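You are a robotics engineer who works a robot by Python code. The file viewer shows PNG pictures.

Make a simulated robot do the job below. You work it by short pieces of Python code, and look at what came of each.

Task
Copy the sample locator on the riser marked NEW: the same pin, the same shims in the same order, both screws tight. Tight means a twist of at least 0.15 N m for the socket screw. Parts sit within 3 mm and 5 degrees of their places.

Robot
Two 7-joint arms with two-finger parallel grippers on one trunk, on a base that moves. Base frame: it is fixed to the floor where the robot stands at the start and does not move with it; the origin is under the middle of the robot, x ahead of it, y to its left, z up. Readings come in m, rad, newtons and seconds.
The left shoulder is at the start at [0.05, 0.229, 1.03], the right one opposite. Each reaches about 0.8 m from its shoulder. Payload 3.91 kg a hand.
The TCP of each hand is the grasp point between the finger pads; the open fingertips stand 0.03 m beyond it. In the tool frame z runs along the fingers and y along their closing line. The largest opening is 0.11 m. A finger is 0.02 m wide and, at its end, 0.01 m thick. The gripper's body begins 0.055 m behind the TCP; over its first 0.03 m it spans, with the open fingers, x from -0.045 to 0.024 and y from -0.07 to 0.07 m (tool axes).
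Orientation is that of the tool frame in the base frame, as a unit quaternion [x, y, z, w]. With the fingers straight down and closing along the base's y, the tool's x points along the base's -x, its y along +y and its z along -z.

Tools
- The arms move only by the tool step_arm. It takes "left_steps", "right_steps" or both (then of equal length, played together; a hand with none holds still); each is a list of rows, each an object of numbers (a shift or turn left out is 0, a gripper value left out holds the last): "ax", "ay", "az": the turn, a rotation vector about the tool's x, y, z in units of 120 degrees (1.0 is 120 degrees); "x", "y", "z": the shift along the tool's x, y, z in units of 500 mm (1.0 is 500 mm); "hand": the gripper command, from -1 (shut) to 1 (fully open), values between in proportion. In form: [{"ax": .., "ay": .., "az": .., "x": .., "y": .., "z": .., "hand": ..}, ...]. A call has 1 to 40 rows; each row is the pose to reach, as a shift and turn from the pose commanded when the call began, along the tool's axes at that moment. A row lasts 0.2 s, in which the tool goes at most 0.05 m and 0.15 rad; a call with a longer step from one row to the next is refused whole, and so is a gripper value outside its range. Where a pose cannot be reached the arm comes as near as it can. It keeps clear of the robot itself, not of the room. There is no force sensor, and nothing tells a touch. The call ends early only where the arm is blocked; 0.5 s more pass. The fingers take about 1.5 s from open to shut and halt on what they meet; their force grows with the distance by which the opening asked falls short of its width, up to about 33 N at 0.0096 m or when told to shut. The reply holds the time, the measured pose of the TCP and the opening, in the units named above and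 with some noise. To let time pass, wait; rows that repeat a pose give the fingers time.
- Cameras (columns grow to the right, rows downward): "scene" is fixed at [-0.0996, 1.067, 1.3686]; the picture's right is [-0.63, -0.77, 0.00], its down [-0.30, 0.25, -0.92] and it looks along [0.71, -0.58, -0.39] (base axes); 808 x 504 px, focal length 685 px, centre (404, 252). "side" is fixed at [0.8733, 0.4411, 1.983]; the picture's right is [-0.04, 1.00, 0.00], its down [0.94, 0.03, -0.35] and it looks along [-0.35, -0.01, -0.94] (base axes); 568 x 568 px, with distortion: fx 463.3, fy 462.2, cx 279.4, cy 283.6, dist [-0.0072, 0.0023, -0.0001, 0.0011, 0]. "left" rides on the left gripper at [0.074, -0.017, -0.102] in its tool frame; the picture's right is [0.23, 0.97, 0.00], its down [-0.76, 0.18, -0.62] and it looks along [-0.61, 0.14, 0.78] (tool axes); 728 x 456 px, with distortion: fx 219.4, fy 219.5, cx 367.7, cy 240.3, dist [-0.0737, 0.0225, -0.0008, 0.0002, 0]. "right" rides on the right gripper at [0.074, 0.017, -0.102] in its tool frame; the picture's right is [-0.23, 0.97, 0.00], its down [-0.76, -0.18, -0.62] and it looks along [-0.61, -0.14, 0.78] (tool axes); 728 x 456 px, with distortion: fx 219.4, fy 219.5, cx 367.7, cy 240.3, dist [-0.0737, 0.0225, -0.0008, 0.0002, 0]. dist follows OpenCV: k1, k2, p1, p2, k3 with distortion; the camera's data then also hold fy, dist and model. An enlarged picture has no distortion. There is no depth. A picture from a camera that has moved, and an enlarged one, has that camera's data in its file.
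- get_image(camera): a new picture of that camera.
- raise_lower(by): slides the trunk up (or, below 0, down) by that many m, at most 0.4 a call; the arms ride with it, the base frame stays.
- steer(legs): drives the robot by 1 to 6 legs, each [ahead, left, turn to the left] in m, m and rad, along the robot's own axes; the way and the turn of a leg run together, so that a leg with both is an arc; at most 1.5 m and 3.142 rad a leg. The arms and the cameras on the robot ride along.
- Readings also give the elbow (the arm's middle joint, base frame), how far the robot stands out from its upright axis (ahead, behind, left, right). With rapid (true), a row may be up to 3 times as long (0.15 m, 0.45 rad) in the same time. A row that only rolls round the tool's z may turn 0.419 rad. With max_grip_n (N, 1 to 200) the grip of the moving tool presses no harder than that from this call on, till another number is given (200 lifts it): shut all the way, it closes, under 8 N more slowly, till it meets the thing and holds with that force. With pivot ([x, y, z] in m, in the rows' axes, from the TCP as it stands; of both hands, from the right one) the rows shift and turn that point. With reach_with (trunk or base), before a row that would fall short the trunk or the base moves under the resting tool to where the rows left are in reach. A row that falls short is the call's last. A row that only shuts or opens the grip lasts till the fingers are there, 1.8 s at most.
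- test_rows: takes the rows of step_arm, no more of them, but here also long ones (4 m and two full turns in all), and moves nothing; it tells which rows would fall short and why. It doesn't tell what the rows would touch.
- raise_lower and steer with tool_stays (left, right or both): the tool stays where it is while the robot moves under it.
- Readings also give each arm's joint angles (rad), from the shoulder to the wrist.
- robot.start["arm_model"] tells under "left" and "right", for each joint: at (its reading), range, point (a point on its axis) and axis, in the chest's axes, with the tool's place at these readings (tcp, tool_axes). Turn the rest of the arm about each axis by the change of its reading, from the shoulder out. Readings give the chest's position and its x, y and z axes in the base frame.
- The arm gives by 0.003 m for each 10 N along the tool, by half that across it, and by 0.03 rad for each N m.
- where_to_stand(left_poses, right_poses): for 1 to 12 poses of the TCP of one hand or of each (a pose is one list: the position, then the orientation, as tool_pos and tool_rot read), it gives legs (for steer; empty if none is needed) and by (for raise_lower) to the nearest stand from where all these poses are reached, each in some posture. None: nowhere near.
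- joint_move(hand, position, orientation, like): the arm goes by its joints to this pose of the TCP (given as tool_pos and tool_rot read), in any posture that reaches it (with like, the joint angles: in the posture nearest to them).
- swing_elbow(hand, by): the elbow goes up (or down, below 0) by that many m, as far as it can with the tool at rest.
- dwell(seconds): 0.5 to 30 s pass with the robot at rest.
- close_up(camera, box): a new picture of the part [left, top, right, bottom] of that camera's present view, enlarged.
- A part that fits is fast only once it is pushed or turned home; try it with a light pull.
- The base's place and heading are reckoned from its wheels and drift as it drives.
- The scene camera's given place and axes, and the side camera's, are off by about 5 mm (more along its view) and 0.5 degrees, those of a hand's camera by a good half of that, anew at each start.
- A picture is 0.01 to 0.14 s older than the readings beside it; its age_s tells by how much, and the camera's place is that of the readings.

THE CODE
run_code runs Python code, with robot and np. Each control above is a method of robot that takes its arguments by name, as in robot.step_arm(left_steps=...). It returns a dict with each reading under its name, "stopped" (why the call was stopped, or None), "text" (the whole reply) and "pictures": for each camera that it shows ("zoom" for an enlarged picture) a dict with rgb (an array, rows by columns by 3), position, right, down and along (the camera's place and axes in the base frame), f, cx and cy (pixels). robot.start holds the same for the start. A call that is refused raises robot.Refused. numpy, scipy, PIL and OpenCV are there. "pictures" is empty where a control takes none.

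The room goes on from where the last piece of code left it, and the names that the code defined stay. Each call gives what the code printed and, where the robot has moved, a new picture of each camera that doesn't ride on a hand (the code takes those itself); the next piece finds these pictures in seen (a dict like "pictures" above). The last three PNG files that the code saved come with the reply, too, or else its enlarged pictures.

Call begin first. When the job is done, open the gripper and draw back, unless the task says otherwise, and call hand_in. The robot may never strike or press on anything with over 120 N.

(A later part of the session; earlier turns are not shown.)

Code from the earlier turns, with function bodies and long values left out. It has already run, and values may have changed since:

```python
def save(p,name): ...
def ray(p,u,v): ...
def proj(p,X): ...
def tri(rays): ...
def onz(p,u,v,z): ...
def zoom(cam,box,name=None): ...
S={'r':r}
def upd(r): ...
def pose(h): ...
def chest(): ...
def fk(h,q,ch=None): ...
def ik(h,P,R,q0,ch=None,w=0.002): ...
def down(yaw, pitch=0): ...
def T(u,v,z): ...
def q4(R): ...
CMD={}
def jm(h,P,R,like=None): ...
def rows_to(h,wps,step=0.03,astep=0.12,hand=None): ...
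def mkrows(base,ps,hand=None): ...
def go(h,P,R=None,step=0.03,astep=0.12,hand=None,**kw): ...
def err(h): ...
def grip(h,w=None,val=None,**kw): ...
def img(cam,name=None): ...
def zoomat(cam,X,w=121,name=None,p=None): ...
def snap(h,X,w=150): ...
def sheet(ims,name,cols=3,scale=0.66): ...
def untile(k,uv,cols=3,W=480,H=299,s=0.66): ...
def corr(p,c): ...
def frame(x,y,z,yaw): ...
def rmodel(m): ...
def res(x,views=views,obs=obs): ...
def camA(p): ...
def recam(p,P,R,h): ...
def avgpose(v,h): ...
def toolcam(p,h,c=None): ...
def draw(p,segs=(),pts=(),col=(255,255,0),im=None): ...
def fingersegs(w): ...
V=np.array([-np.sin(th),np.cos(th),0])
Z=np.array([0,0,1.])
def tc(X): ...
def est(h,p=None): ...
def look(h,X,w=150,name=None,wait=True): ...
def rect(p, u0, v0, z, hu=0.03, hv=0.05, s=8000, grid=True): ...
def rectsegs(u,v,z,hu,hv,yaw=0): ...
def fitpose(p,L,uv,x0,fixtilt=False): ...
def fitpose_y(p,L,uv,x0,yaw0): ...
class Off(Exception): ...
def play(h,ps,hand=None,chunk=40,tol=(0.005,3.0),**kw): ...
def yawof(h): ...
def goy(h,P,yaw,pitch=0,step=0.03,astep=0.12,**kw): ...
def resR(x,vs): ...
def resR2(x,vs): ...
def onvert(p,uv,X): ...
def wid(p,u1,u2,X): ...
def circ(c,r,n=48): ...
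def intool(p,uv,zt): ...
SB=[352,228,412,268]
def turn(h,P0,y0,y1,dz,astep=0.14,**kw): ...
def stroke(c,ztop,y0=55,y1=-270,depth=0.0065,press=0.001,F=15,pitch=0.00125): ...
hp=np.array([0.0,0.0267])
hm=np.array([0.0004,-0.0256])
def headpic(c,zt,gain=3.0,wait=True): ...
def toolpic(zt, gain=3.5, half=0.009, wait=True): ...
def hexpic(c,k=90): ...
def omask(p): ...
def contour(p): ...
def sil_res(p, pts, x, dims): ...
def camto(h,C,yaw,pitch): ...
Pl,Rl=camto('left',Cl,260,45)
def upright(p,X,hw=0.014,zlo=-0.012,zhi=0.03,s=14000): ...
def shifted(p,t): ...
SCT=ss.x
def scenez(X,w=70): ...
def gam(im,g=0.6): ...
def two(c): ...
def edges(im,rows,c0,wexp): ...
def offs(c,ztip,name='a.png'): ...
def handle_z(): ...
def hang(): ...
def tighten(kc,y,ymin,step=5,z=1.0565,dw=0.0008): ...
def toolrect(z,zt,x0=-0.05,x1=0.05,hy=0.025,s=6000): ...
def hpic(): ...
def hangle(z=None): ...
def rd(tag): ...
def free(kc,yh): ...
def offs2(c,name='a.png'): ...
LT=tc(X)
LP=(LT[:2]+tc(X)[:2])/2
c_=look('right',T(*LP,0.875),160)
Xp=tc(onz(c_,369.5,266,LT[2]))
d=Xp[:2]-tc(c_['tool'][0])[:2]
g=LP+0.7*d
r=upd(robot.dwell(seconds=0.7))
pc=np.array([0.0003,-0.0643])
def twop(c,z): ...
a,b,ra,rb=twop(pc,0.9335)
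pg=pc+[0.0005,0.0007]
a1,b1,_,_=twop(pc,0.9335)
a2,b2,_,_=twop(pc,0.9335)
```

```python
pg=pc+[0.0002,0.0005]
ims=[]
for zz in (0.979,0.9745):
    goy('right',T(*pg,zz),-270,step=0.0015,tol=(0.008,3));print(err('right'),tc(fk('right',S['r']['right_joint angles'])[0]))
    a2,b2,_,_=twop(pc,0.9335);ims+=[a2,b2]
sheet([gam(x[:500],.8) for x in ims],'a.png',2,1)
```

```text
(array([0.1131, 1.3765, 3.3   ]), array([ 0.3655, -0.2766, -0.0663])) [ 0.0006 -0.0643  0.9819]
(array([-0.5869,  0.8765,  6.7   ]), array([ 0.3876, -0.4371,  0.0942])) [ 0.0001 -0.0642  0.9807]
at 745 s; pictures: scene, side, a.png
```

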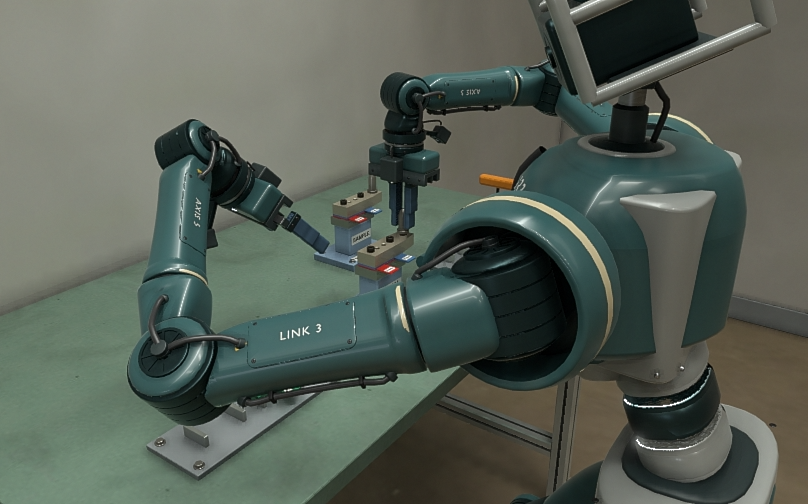

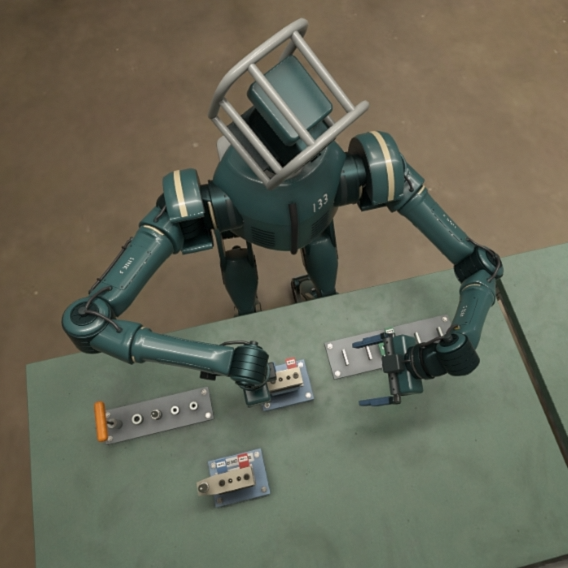

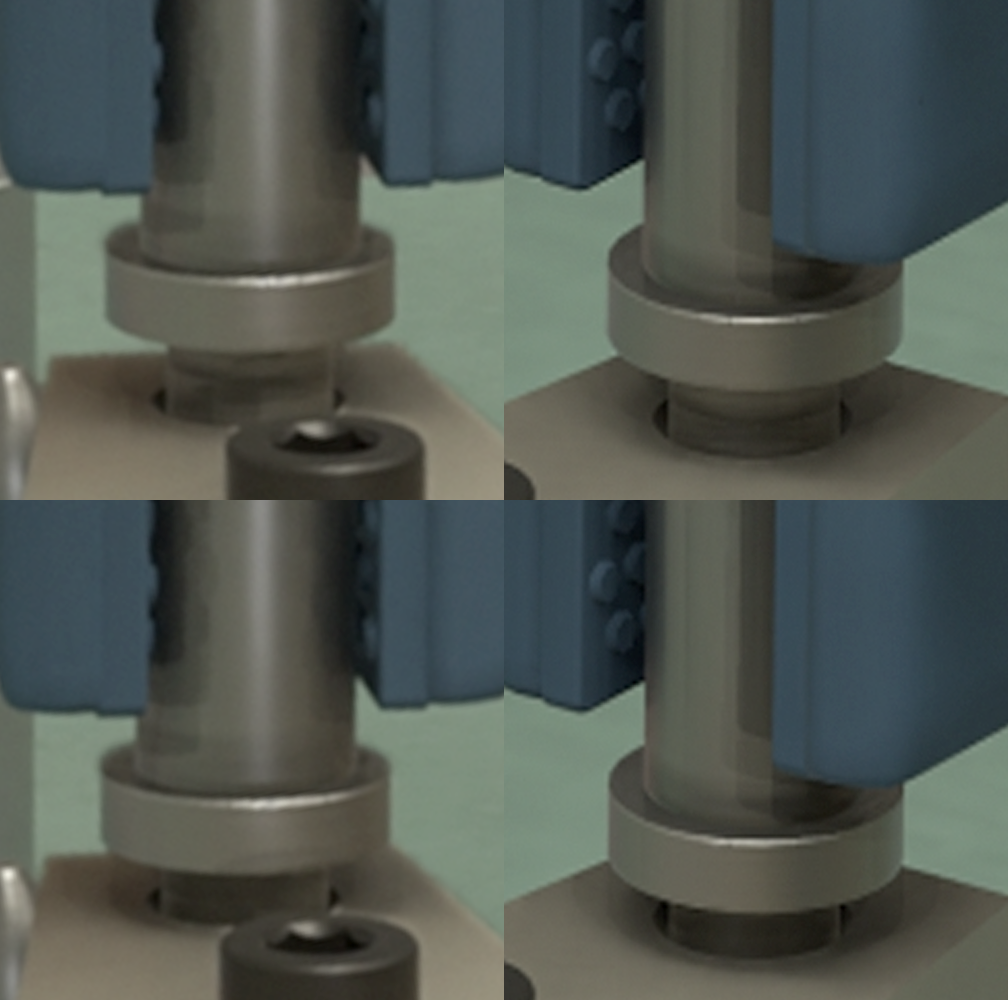

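```python
grip('right',val=-1,max_grip_n=200)
ims=[]
for zz in (0.9715,0.9685):
    goy('right',T(*pg,zz),-270,step=0.001,tol=(0.015,3));print(err('right'),tc(fk('right',S['r']['right_joint angles'])[0]))
    a2,b2,_,_=twop(pc,0.9335);ims+=[a2,b2]
sheet([gam(x[:500],.8) for x in ims],'a.png',2,1)
```

```text
(array([1.0131, 0.7765, 3.9   ]), array([ 0.2519, -0.047 , -0.0663])) [-0.0003 -0.0655  0.9756]
(array([-0.1869, -0.2235,  6.7   ]), array([ 0.2519, -0.047 , -0.0663])) [-0.0002 -0.0658  0.9745]
at 748 s; pictures: scene, side, a.png
```

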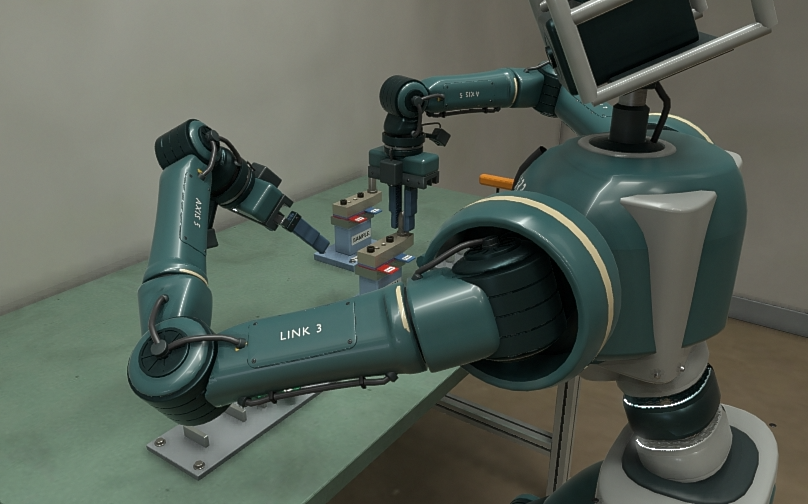

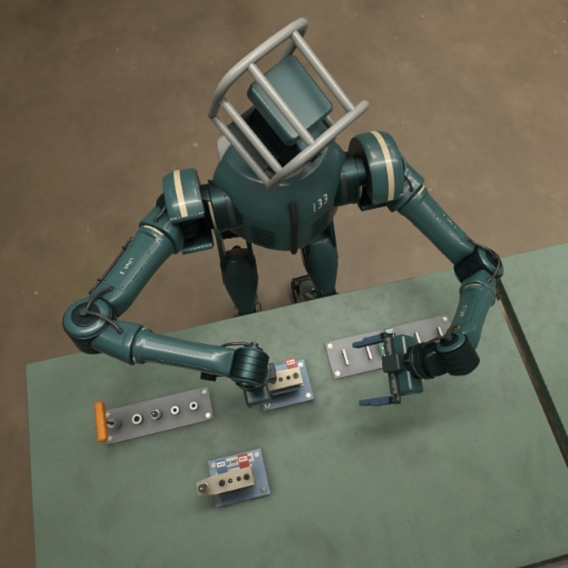

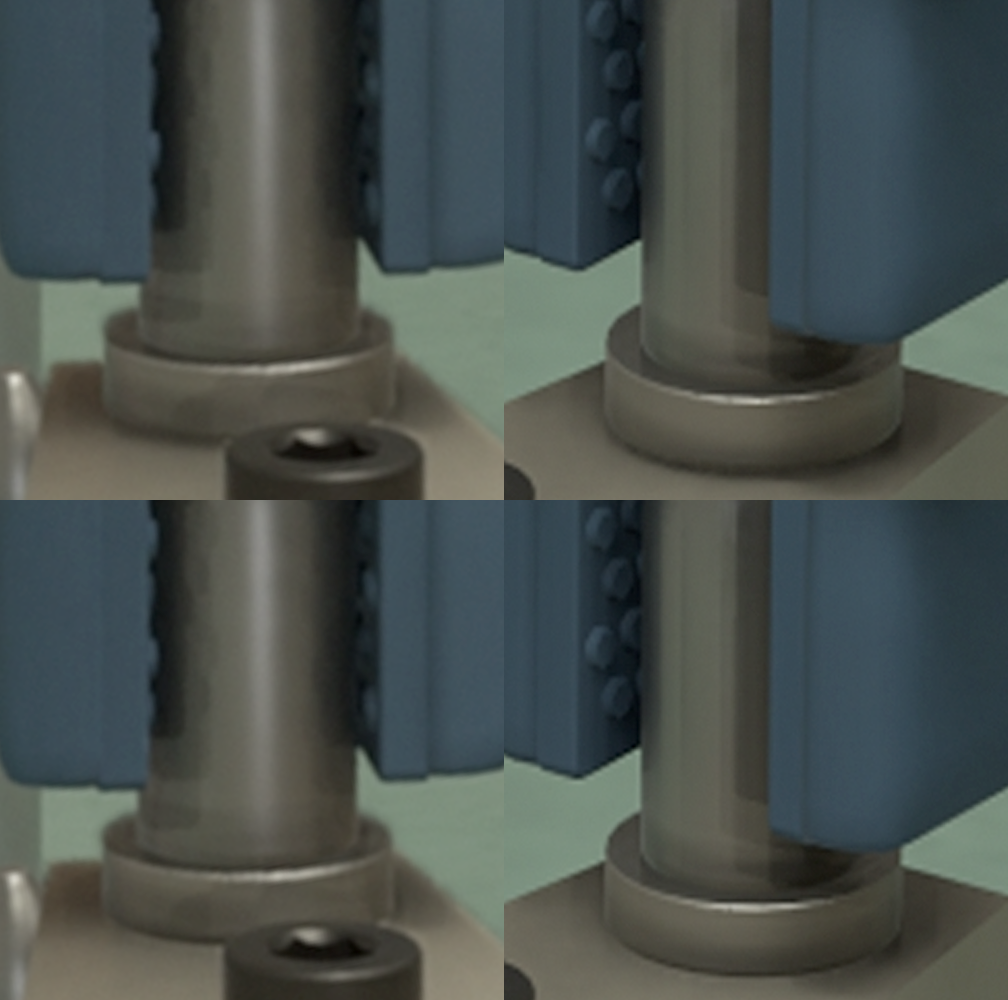

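```python
ims=[]
goy('right',T(*pg,0.9655),-270,step=0.001,tol=(0.015,3));print(err('right'),tc(fk('right',S['r']['right_joint angles'])[0]))
ims.append(twop(pc,0.9335)[1])
goy('right',T(*pg,0.974),-270,step=0.002,tol=(0.015,3));upd(robot.dwell(seconds=1));print(err('right'),tc(fk('right',S['r']['right_joint angles'])[0]))
ims.append(twop(pc,0.9335)[1])
goy('right',T(*pg,0.9762),-270,step=0.001,tol=(0.015,3));print(err('right'),tc(fk('right',S['r']['right_joint angles'])[0]))
ims.append(twop(pc,0.9335)[1])
sheet([gam(x[:500],.8) for x in ims],'a.png',3,1)
```

```text
(array([-0.2869, -0.2235,  9.7   ]), array([ 0.4567, -0.3457,  0.0942])) [-0.0003 -0.0653  0.9749]
(array([ 0.0131, -0.1235,  0.9   ]), array([ 0.2518, -0.0469,  0.0942])) [-0.0003 -0.0655  0.9745]
(array([ 0.1131, -0.2235, -1.2   ]), array([0.3901, 0.1358, 0.0942])) [-0.0001 -0.0626  0.9755]
at 753 s; pictures: scene, side, a.png
```

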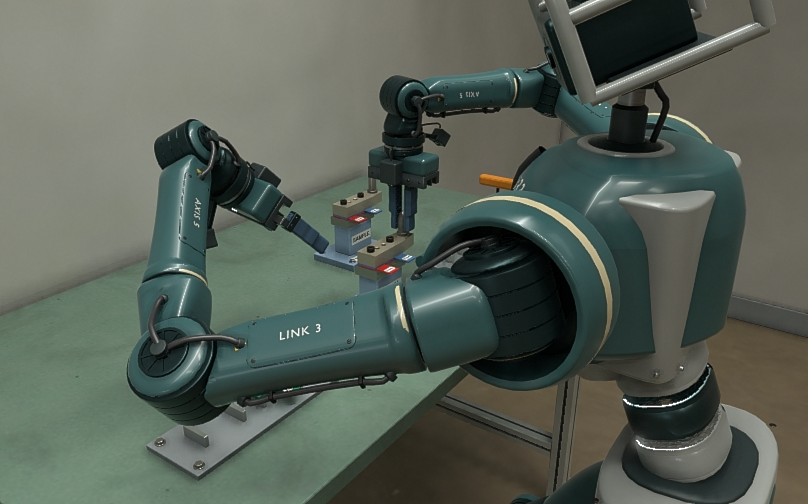

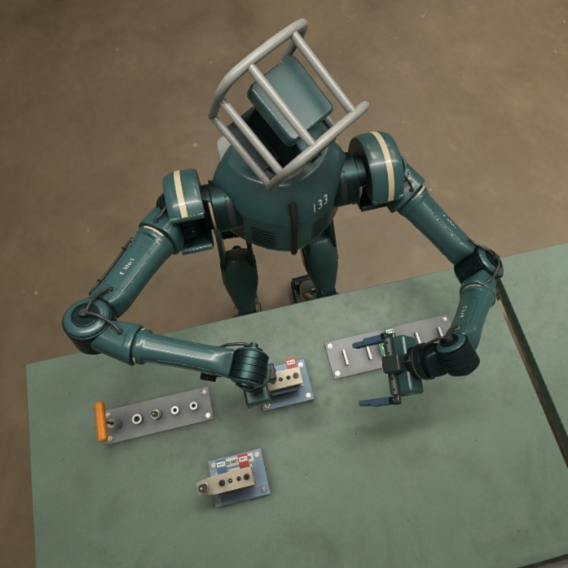

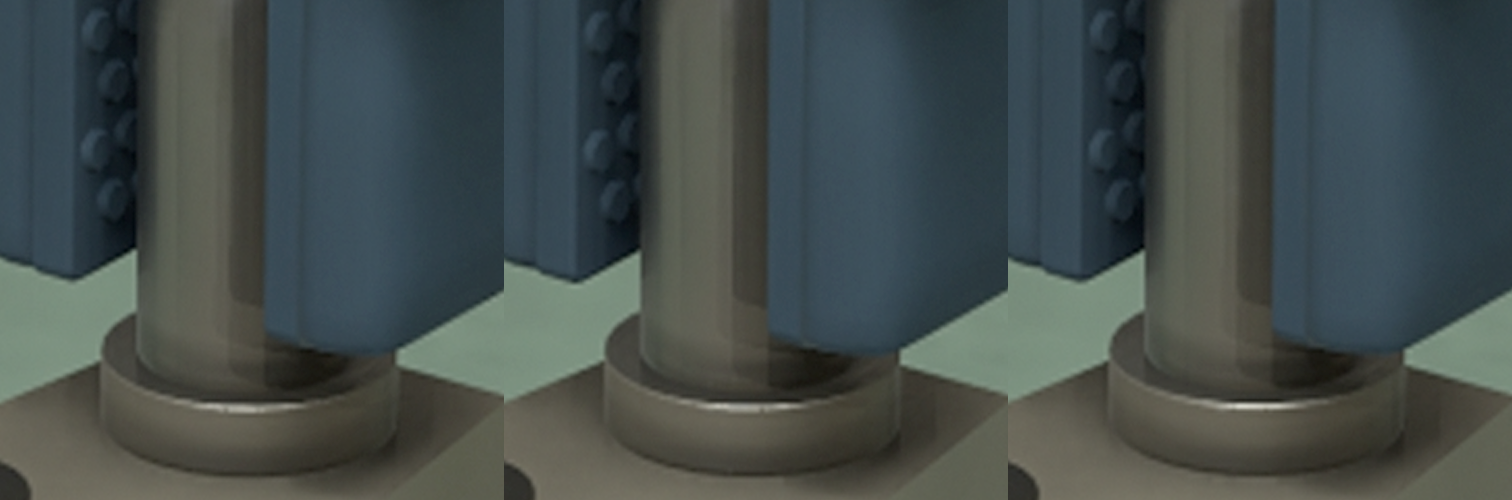

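```python
goy('right',T(*pg,0.973),-270,step=0.001,tol=(0.015,3))
grip('right',0.045)
goy('right',T(*pg,1.04),-270,step=0.012)
grip('right',0.11)
goy('right',T(-0.03,-0.045,1.06),-180)
c_=look('right',T(0,-0.02,0.935),200,'c.png')
goy('right',T(-0.08,-0.25,1.10),-90)
go('left',Pl+0.14*V+0.02*Z,Rl)
print(tc(S['r']['left_elbow']))
zn=zoom('scene',[345,207,425,283]);zs_=zoom('scene',[317,163,397,239]);sheet([zs_['rgb'],zn['rgb']],'a.png',2,1)
zoom('side',[180,340,340,520],'b.png');
```

```text
[-0.1634  0.5313  1.014 ]
at 765 s; pictures: scene, side, c.png, a.png, b.png
```

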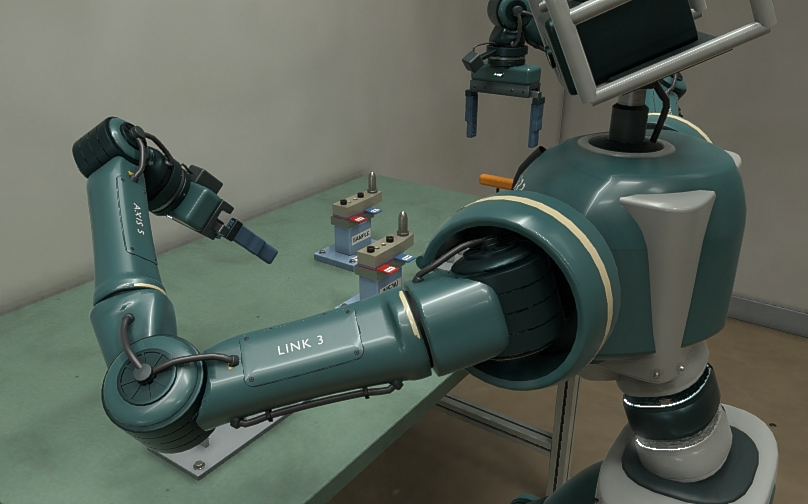

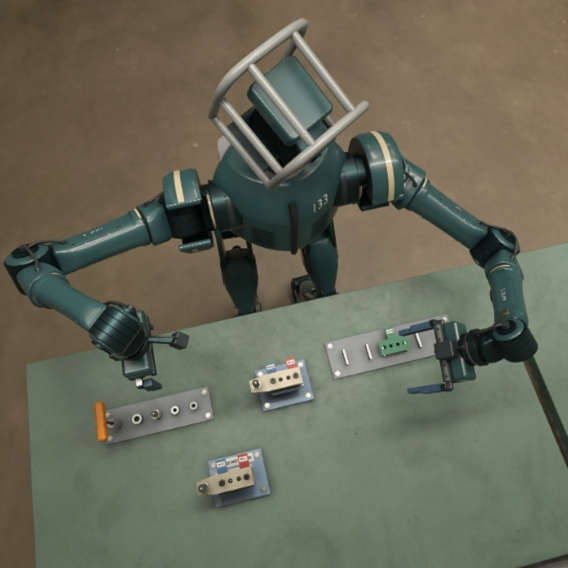

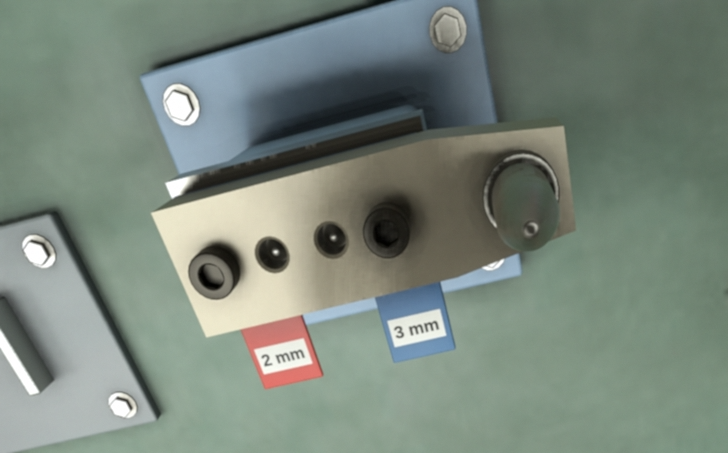

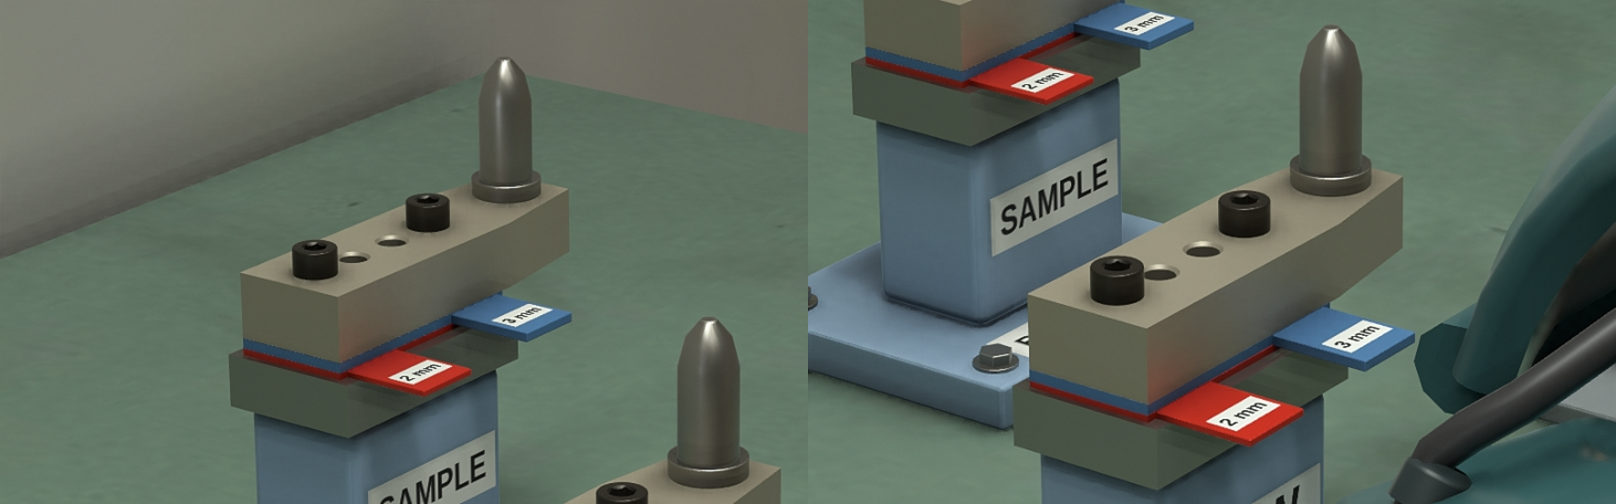

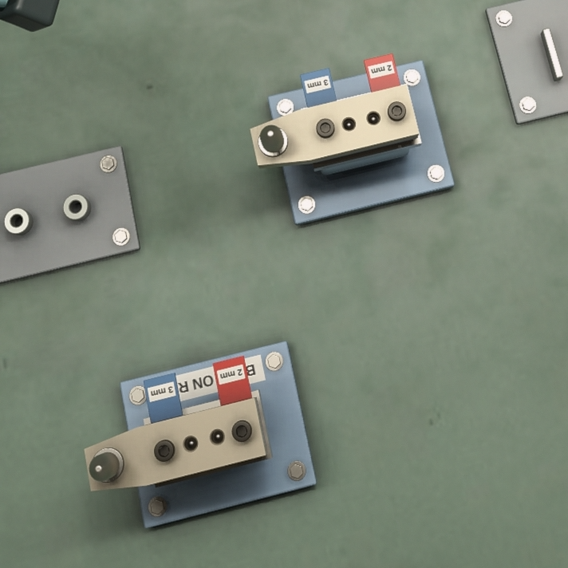

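```python
sd2=zoom('side',[180,340,340,520])
def P2(p,a,b): return tri([ray(p,*a),ray(sd2,*b)])[0]
for n,p,tip,s1,s2_ in (('sample',zs_,((505,59),(99,468)),((315,247),(242,432)),((428,201),(164,452))),('new',zn,((1330-808,28),(271,141)),((1117-808,265),(397,111)),((1244-808,199),(325,128)))):
    t,a_,b_=P2(p,*tip),P2(p,*s1),P2(p,*s2_);m=(a_+b_)/2;v=(a_-b_)/np.linalg.norm(a_-b_)
    print(n,np.round(np.array([(t-m)@np.cross(v,Z),(t-m)@v,(t-m)[2],m[2]])*1000,1))
goy('right',T(0,-0.08,1.06),-270,astep=0.149)
goy('right',T(0,0.005,1.03),-270)
h1,_=hexpic(hp);h2,_=hexpic(hm);sheet([h1,h2],'a.png',2,1)
goy('right',T(0,0.005,1.07),-270)
goy('right',T(-0.1,-0.25,1.10),-90,astep=0.149)
zoom('side',[85,375,225,465],'b.png');zoom('scene',SB,'c.png');
```

```text
sample [ -1.2 -62.7  34.5 956.5]
new [  3.5 -65.1  32.7 954.2]
at 779 s; pictures: scene, side, a.png, b.png, c.png
```

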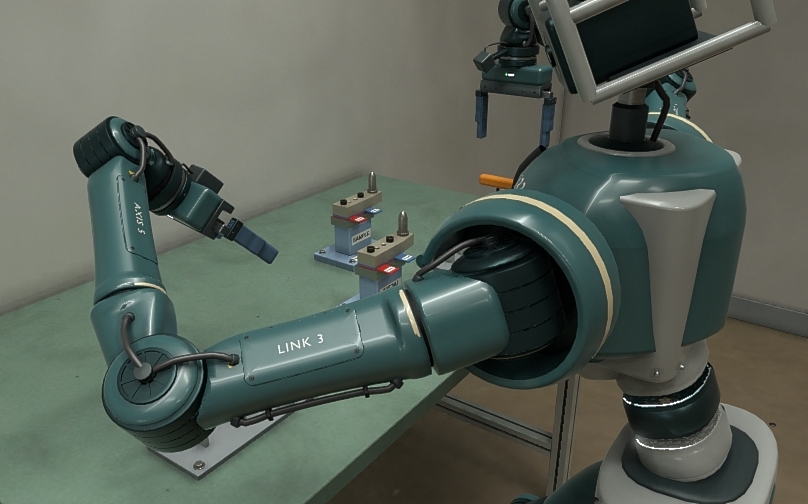

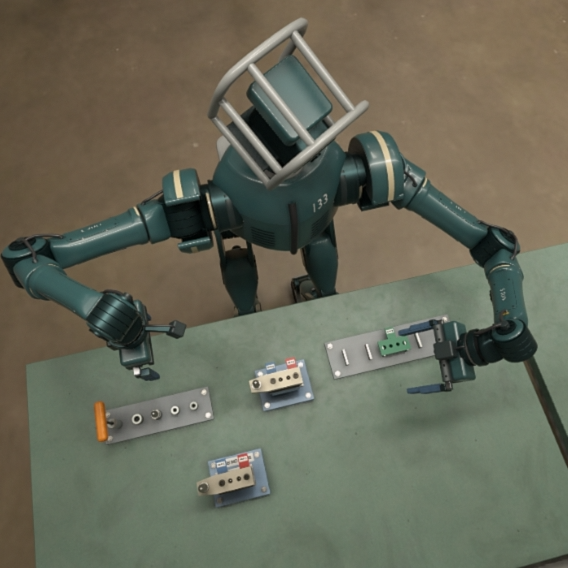

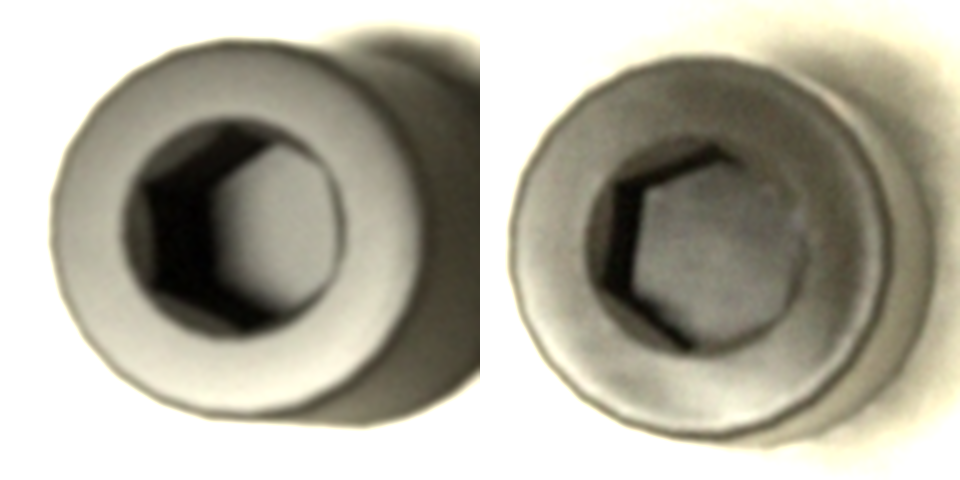

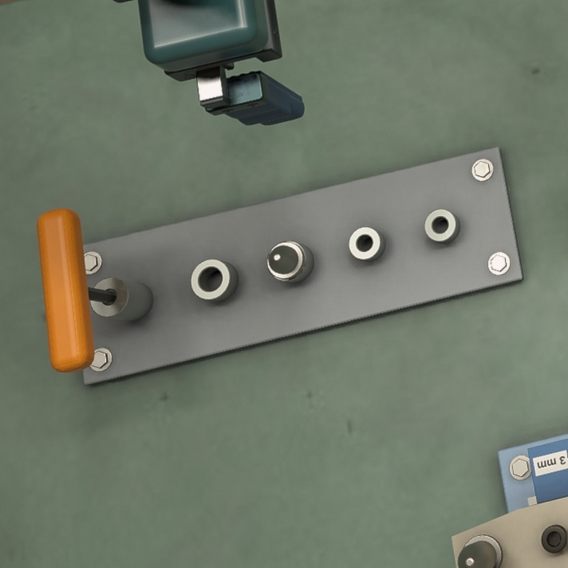

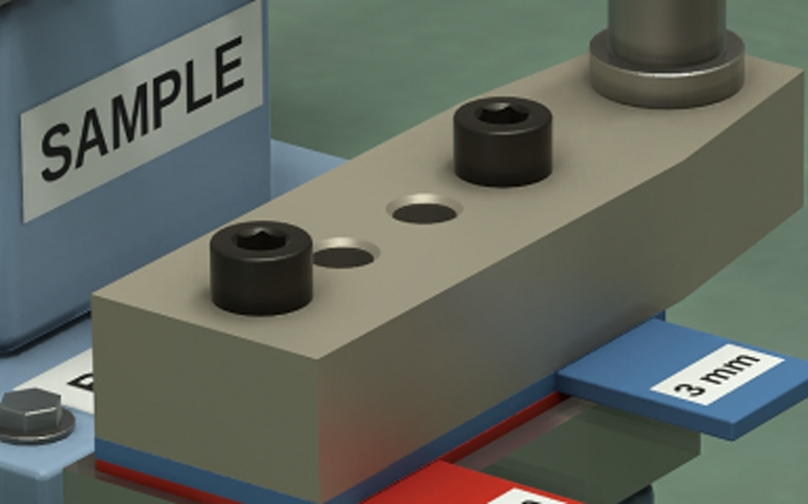

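```python
sd3=zoom('side',[243,352,313,412],'a.png')
X,e=tri([ray(shifted(zn,SCT),1330-808,28),ray(c_,531,229)]);print('tip from scene + hand camera',tc(X)*1000,e)
print('sample tip above its collar/ block from the start pictures: 36.6 / 41.5 mm; new above block',(X[2]-0.9335)*1000)
```

```text
tip from scene + hand camera [  0.8312 -64.4138 975.4574] [0.0001196515351299428, 0.0001196515351299429]
sample tip above its collar/ block from the start pictures: 36.6 / 41.5 mm; new above block 41.95741247255247
at 779 s; pictures: a.png
```

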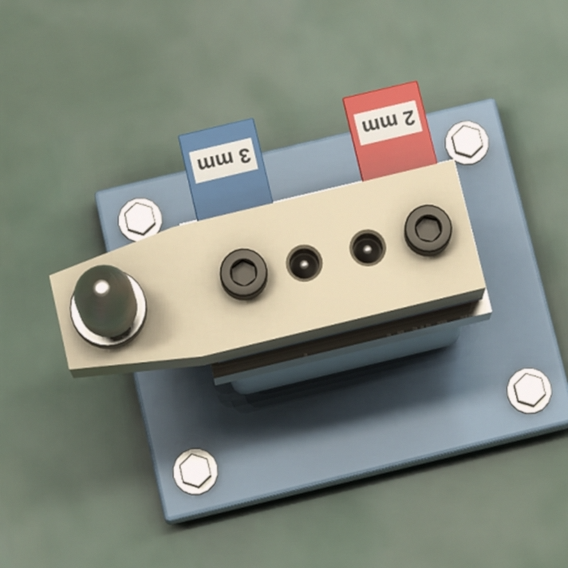

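Request:
hand_in()

```text
Handed in.
```

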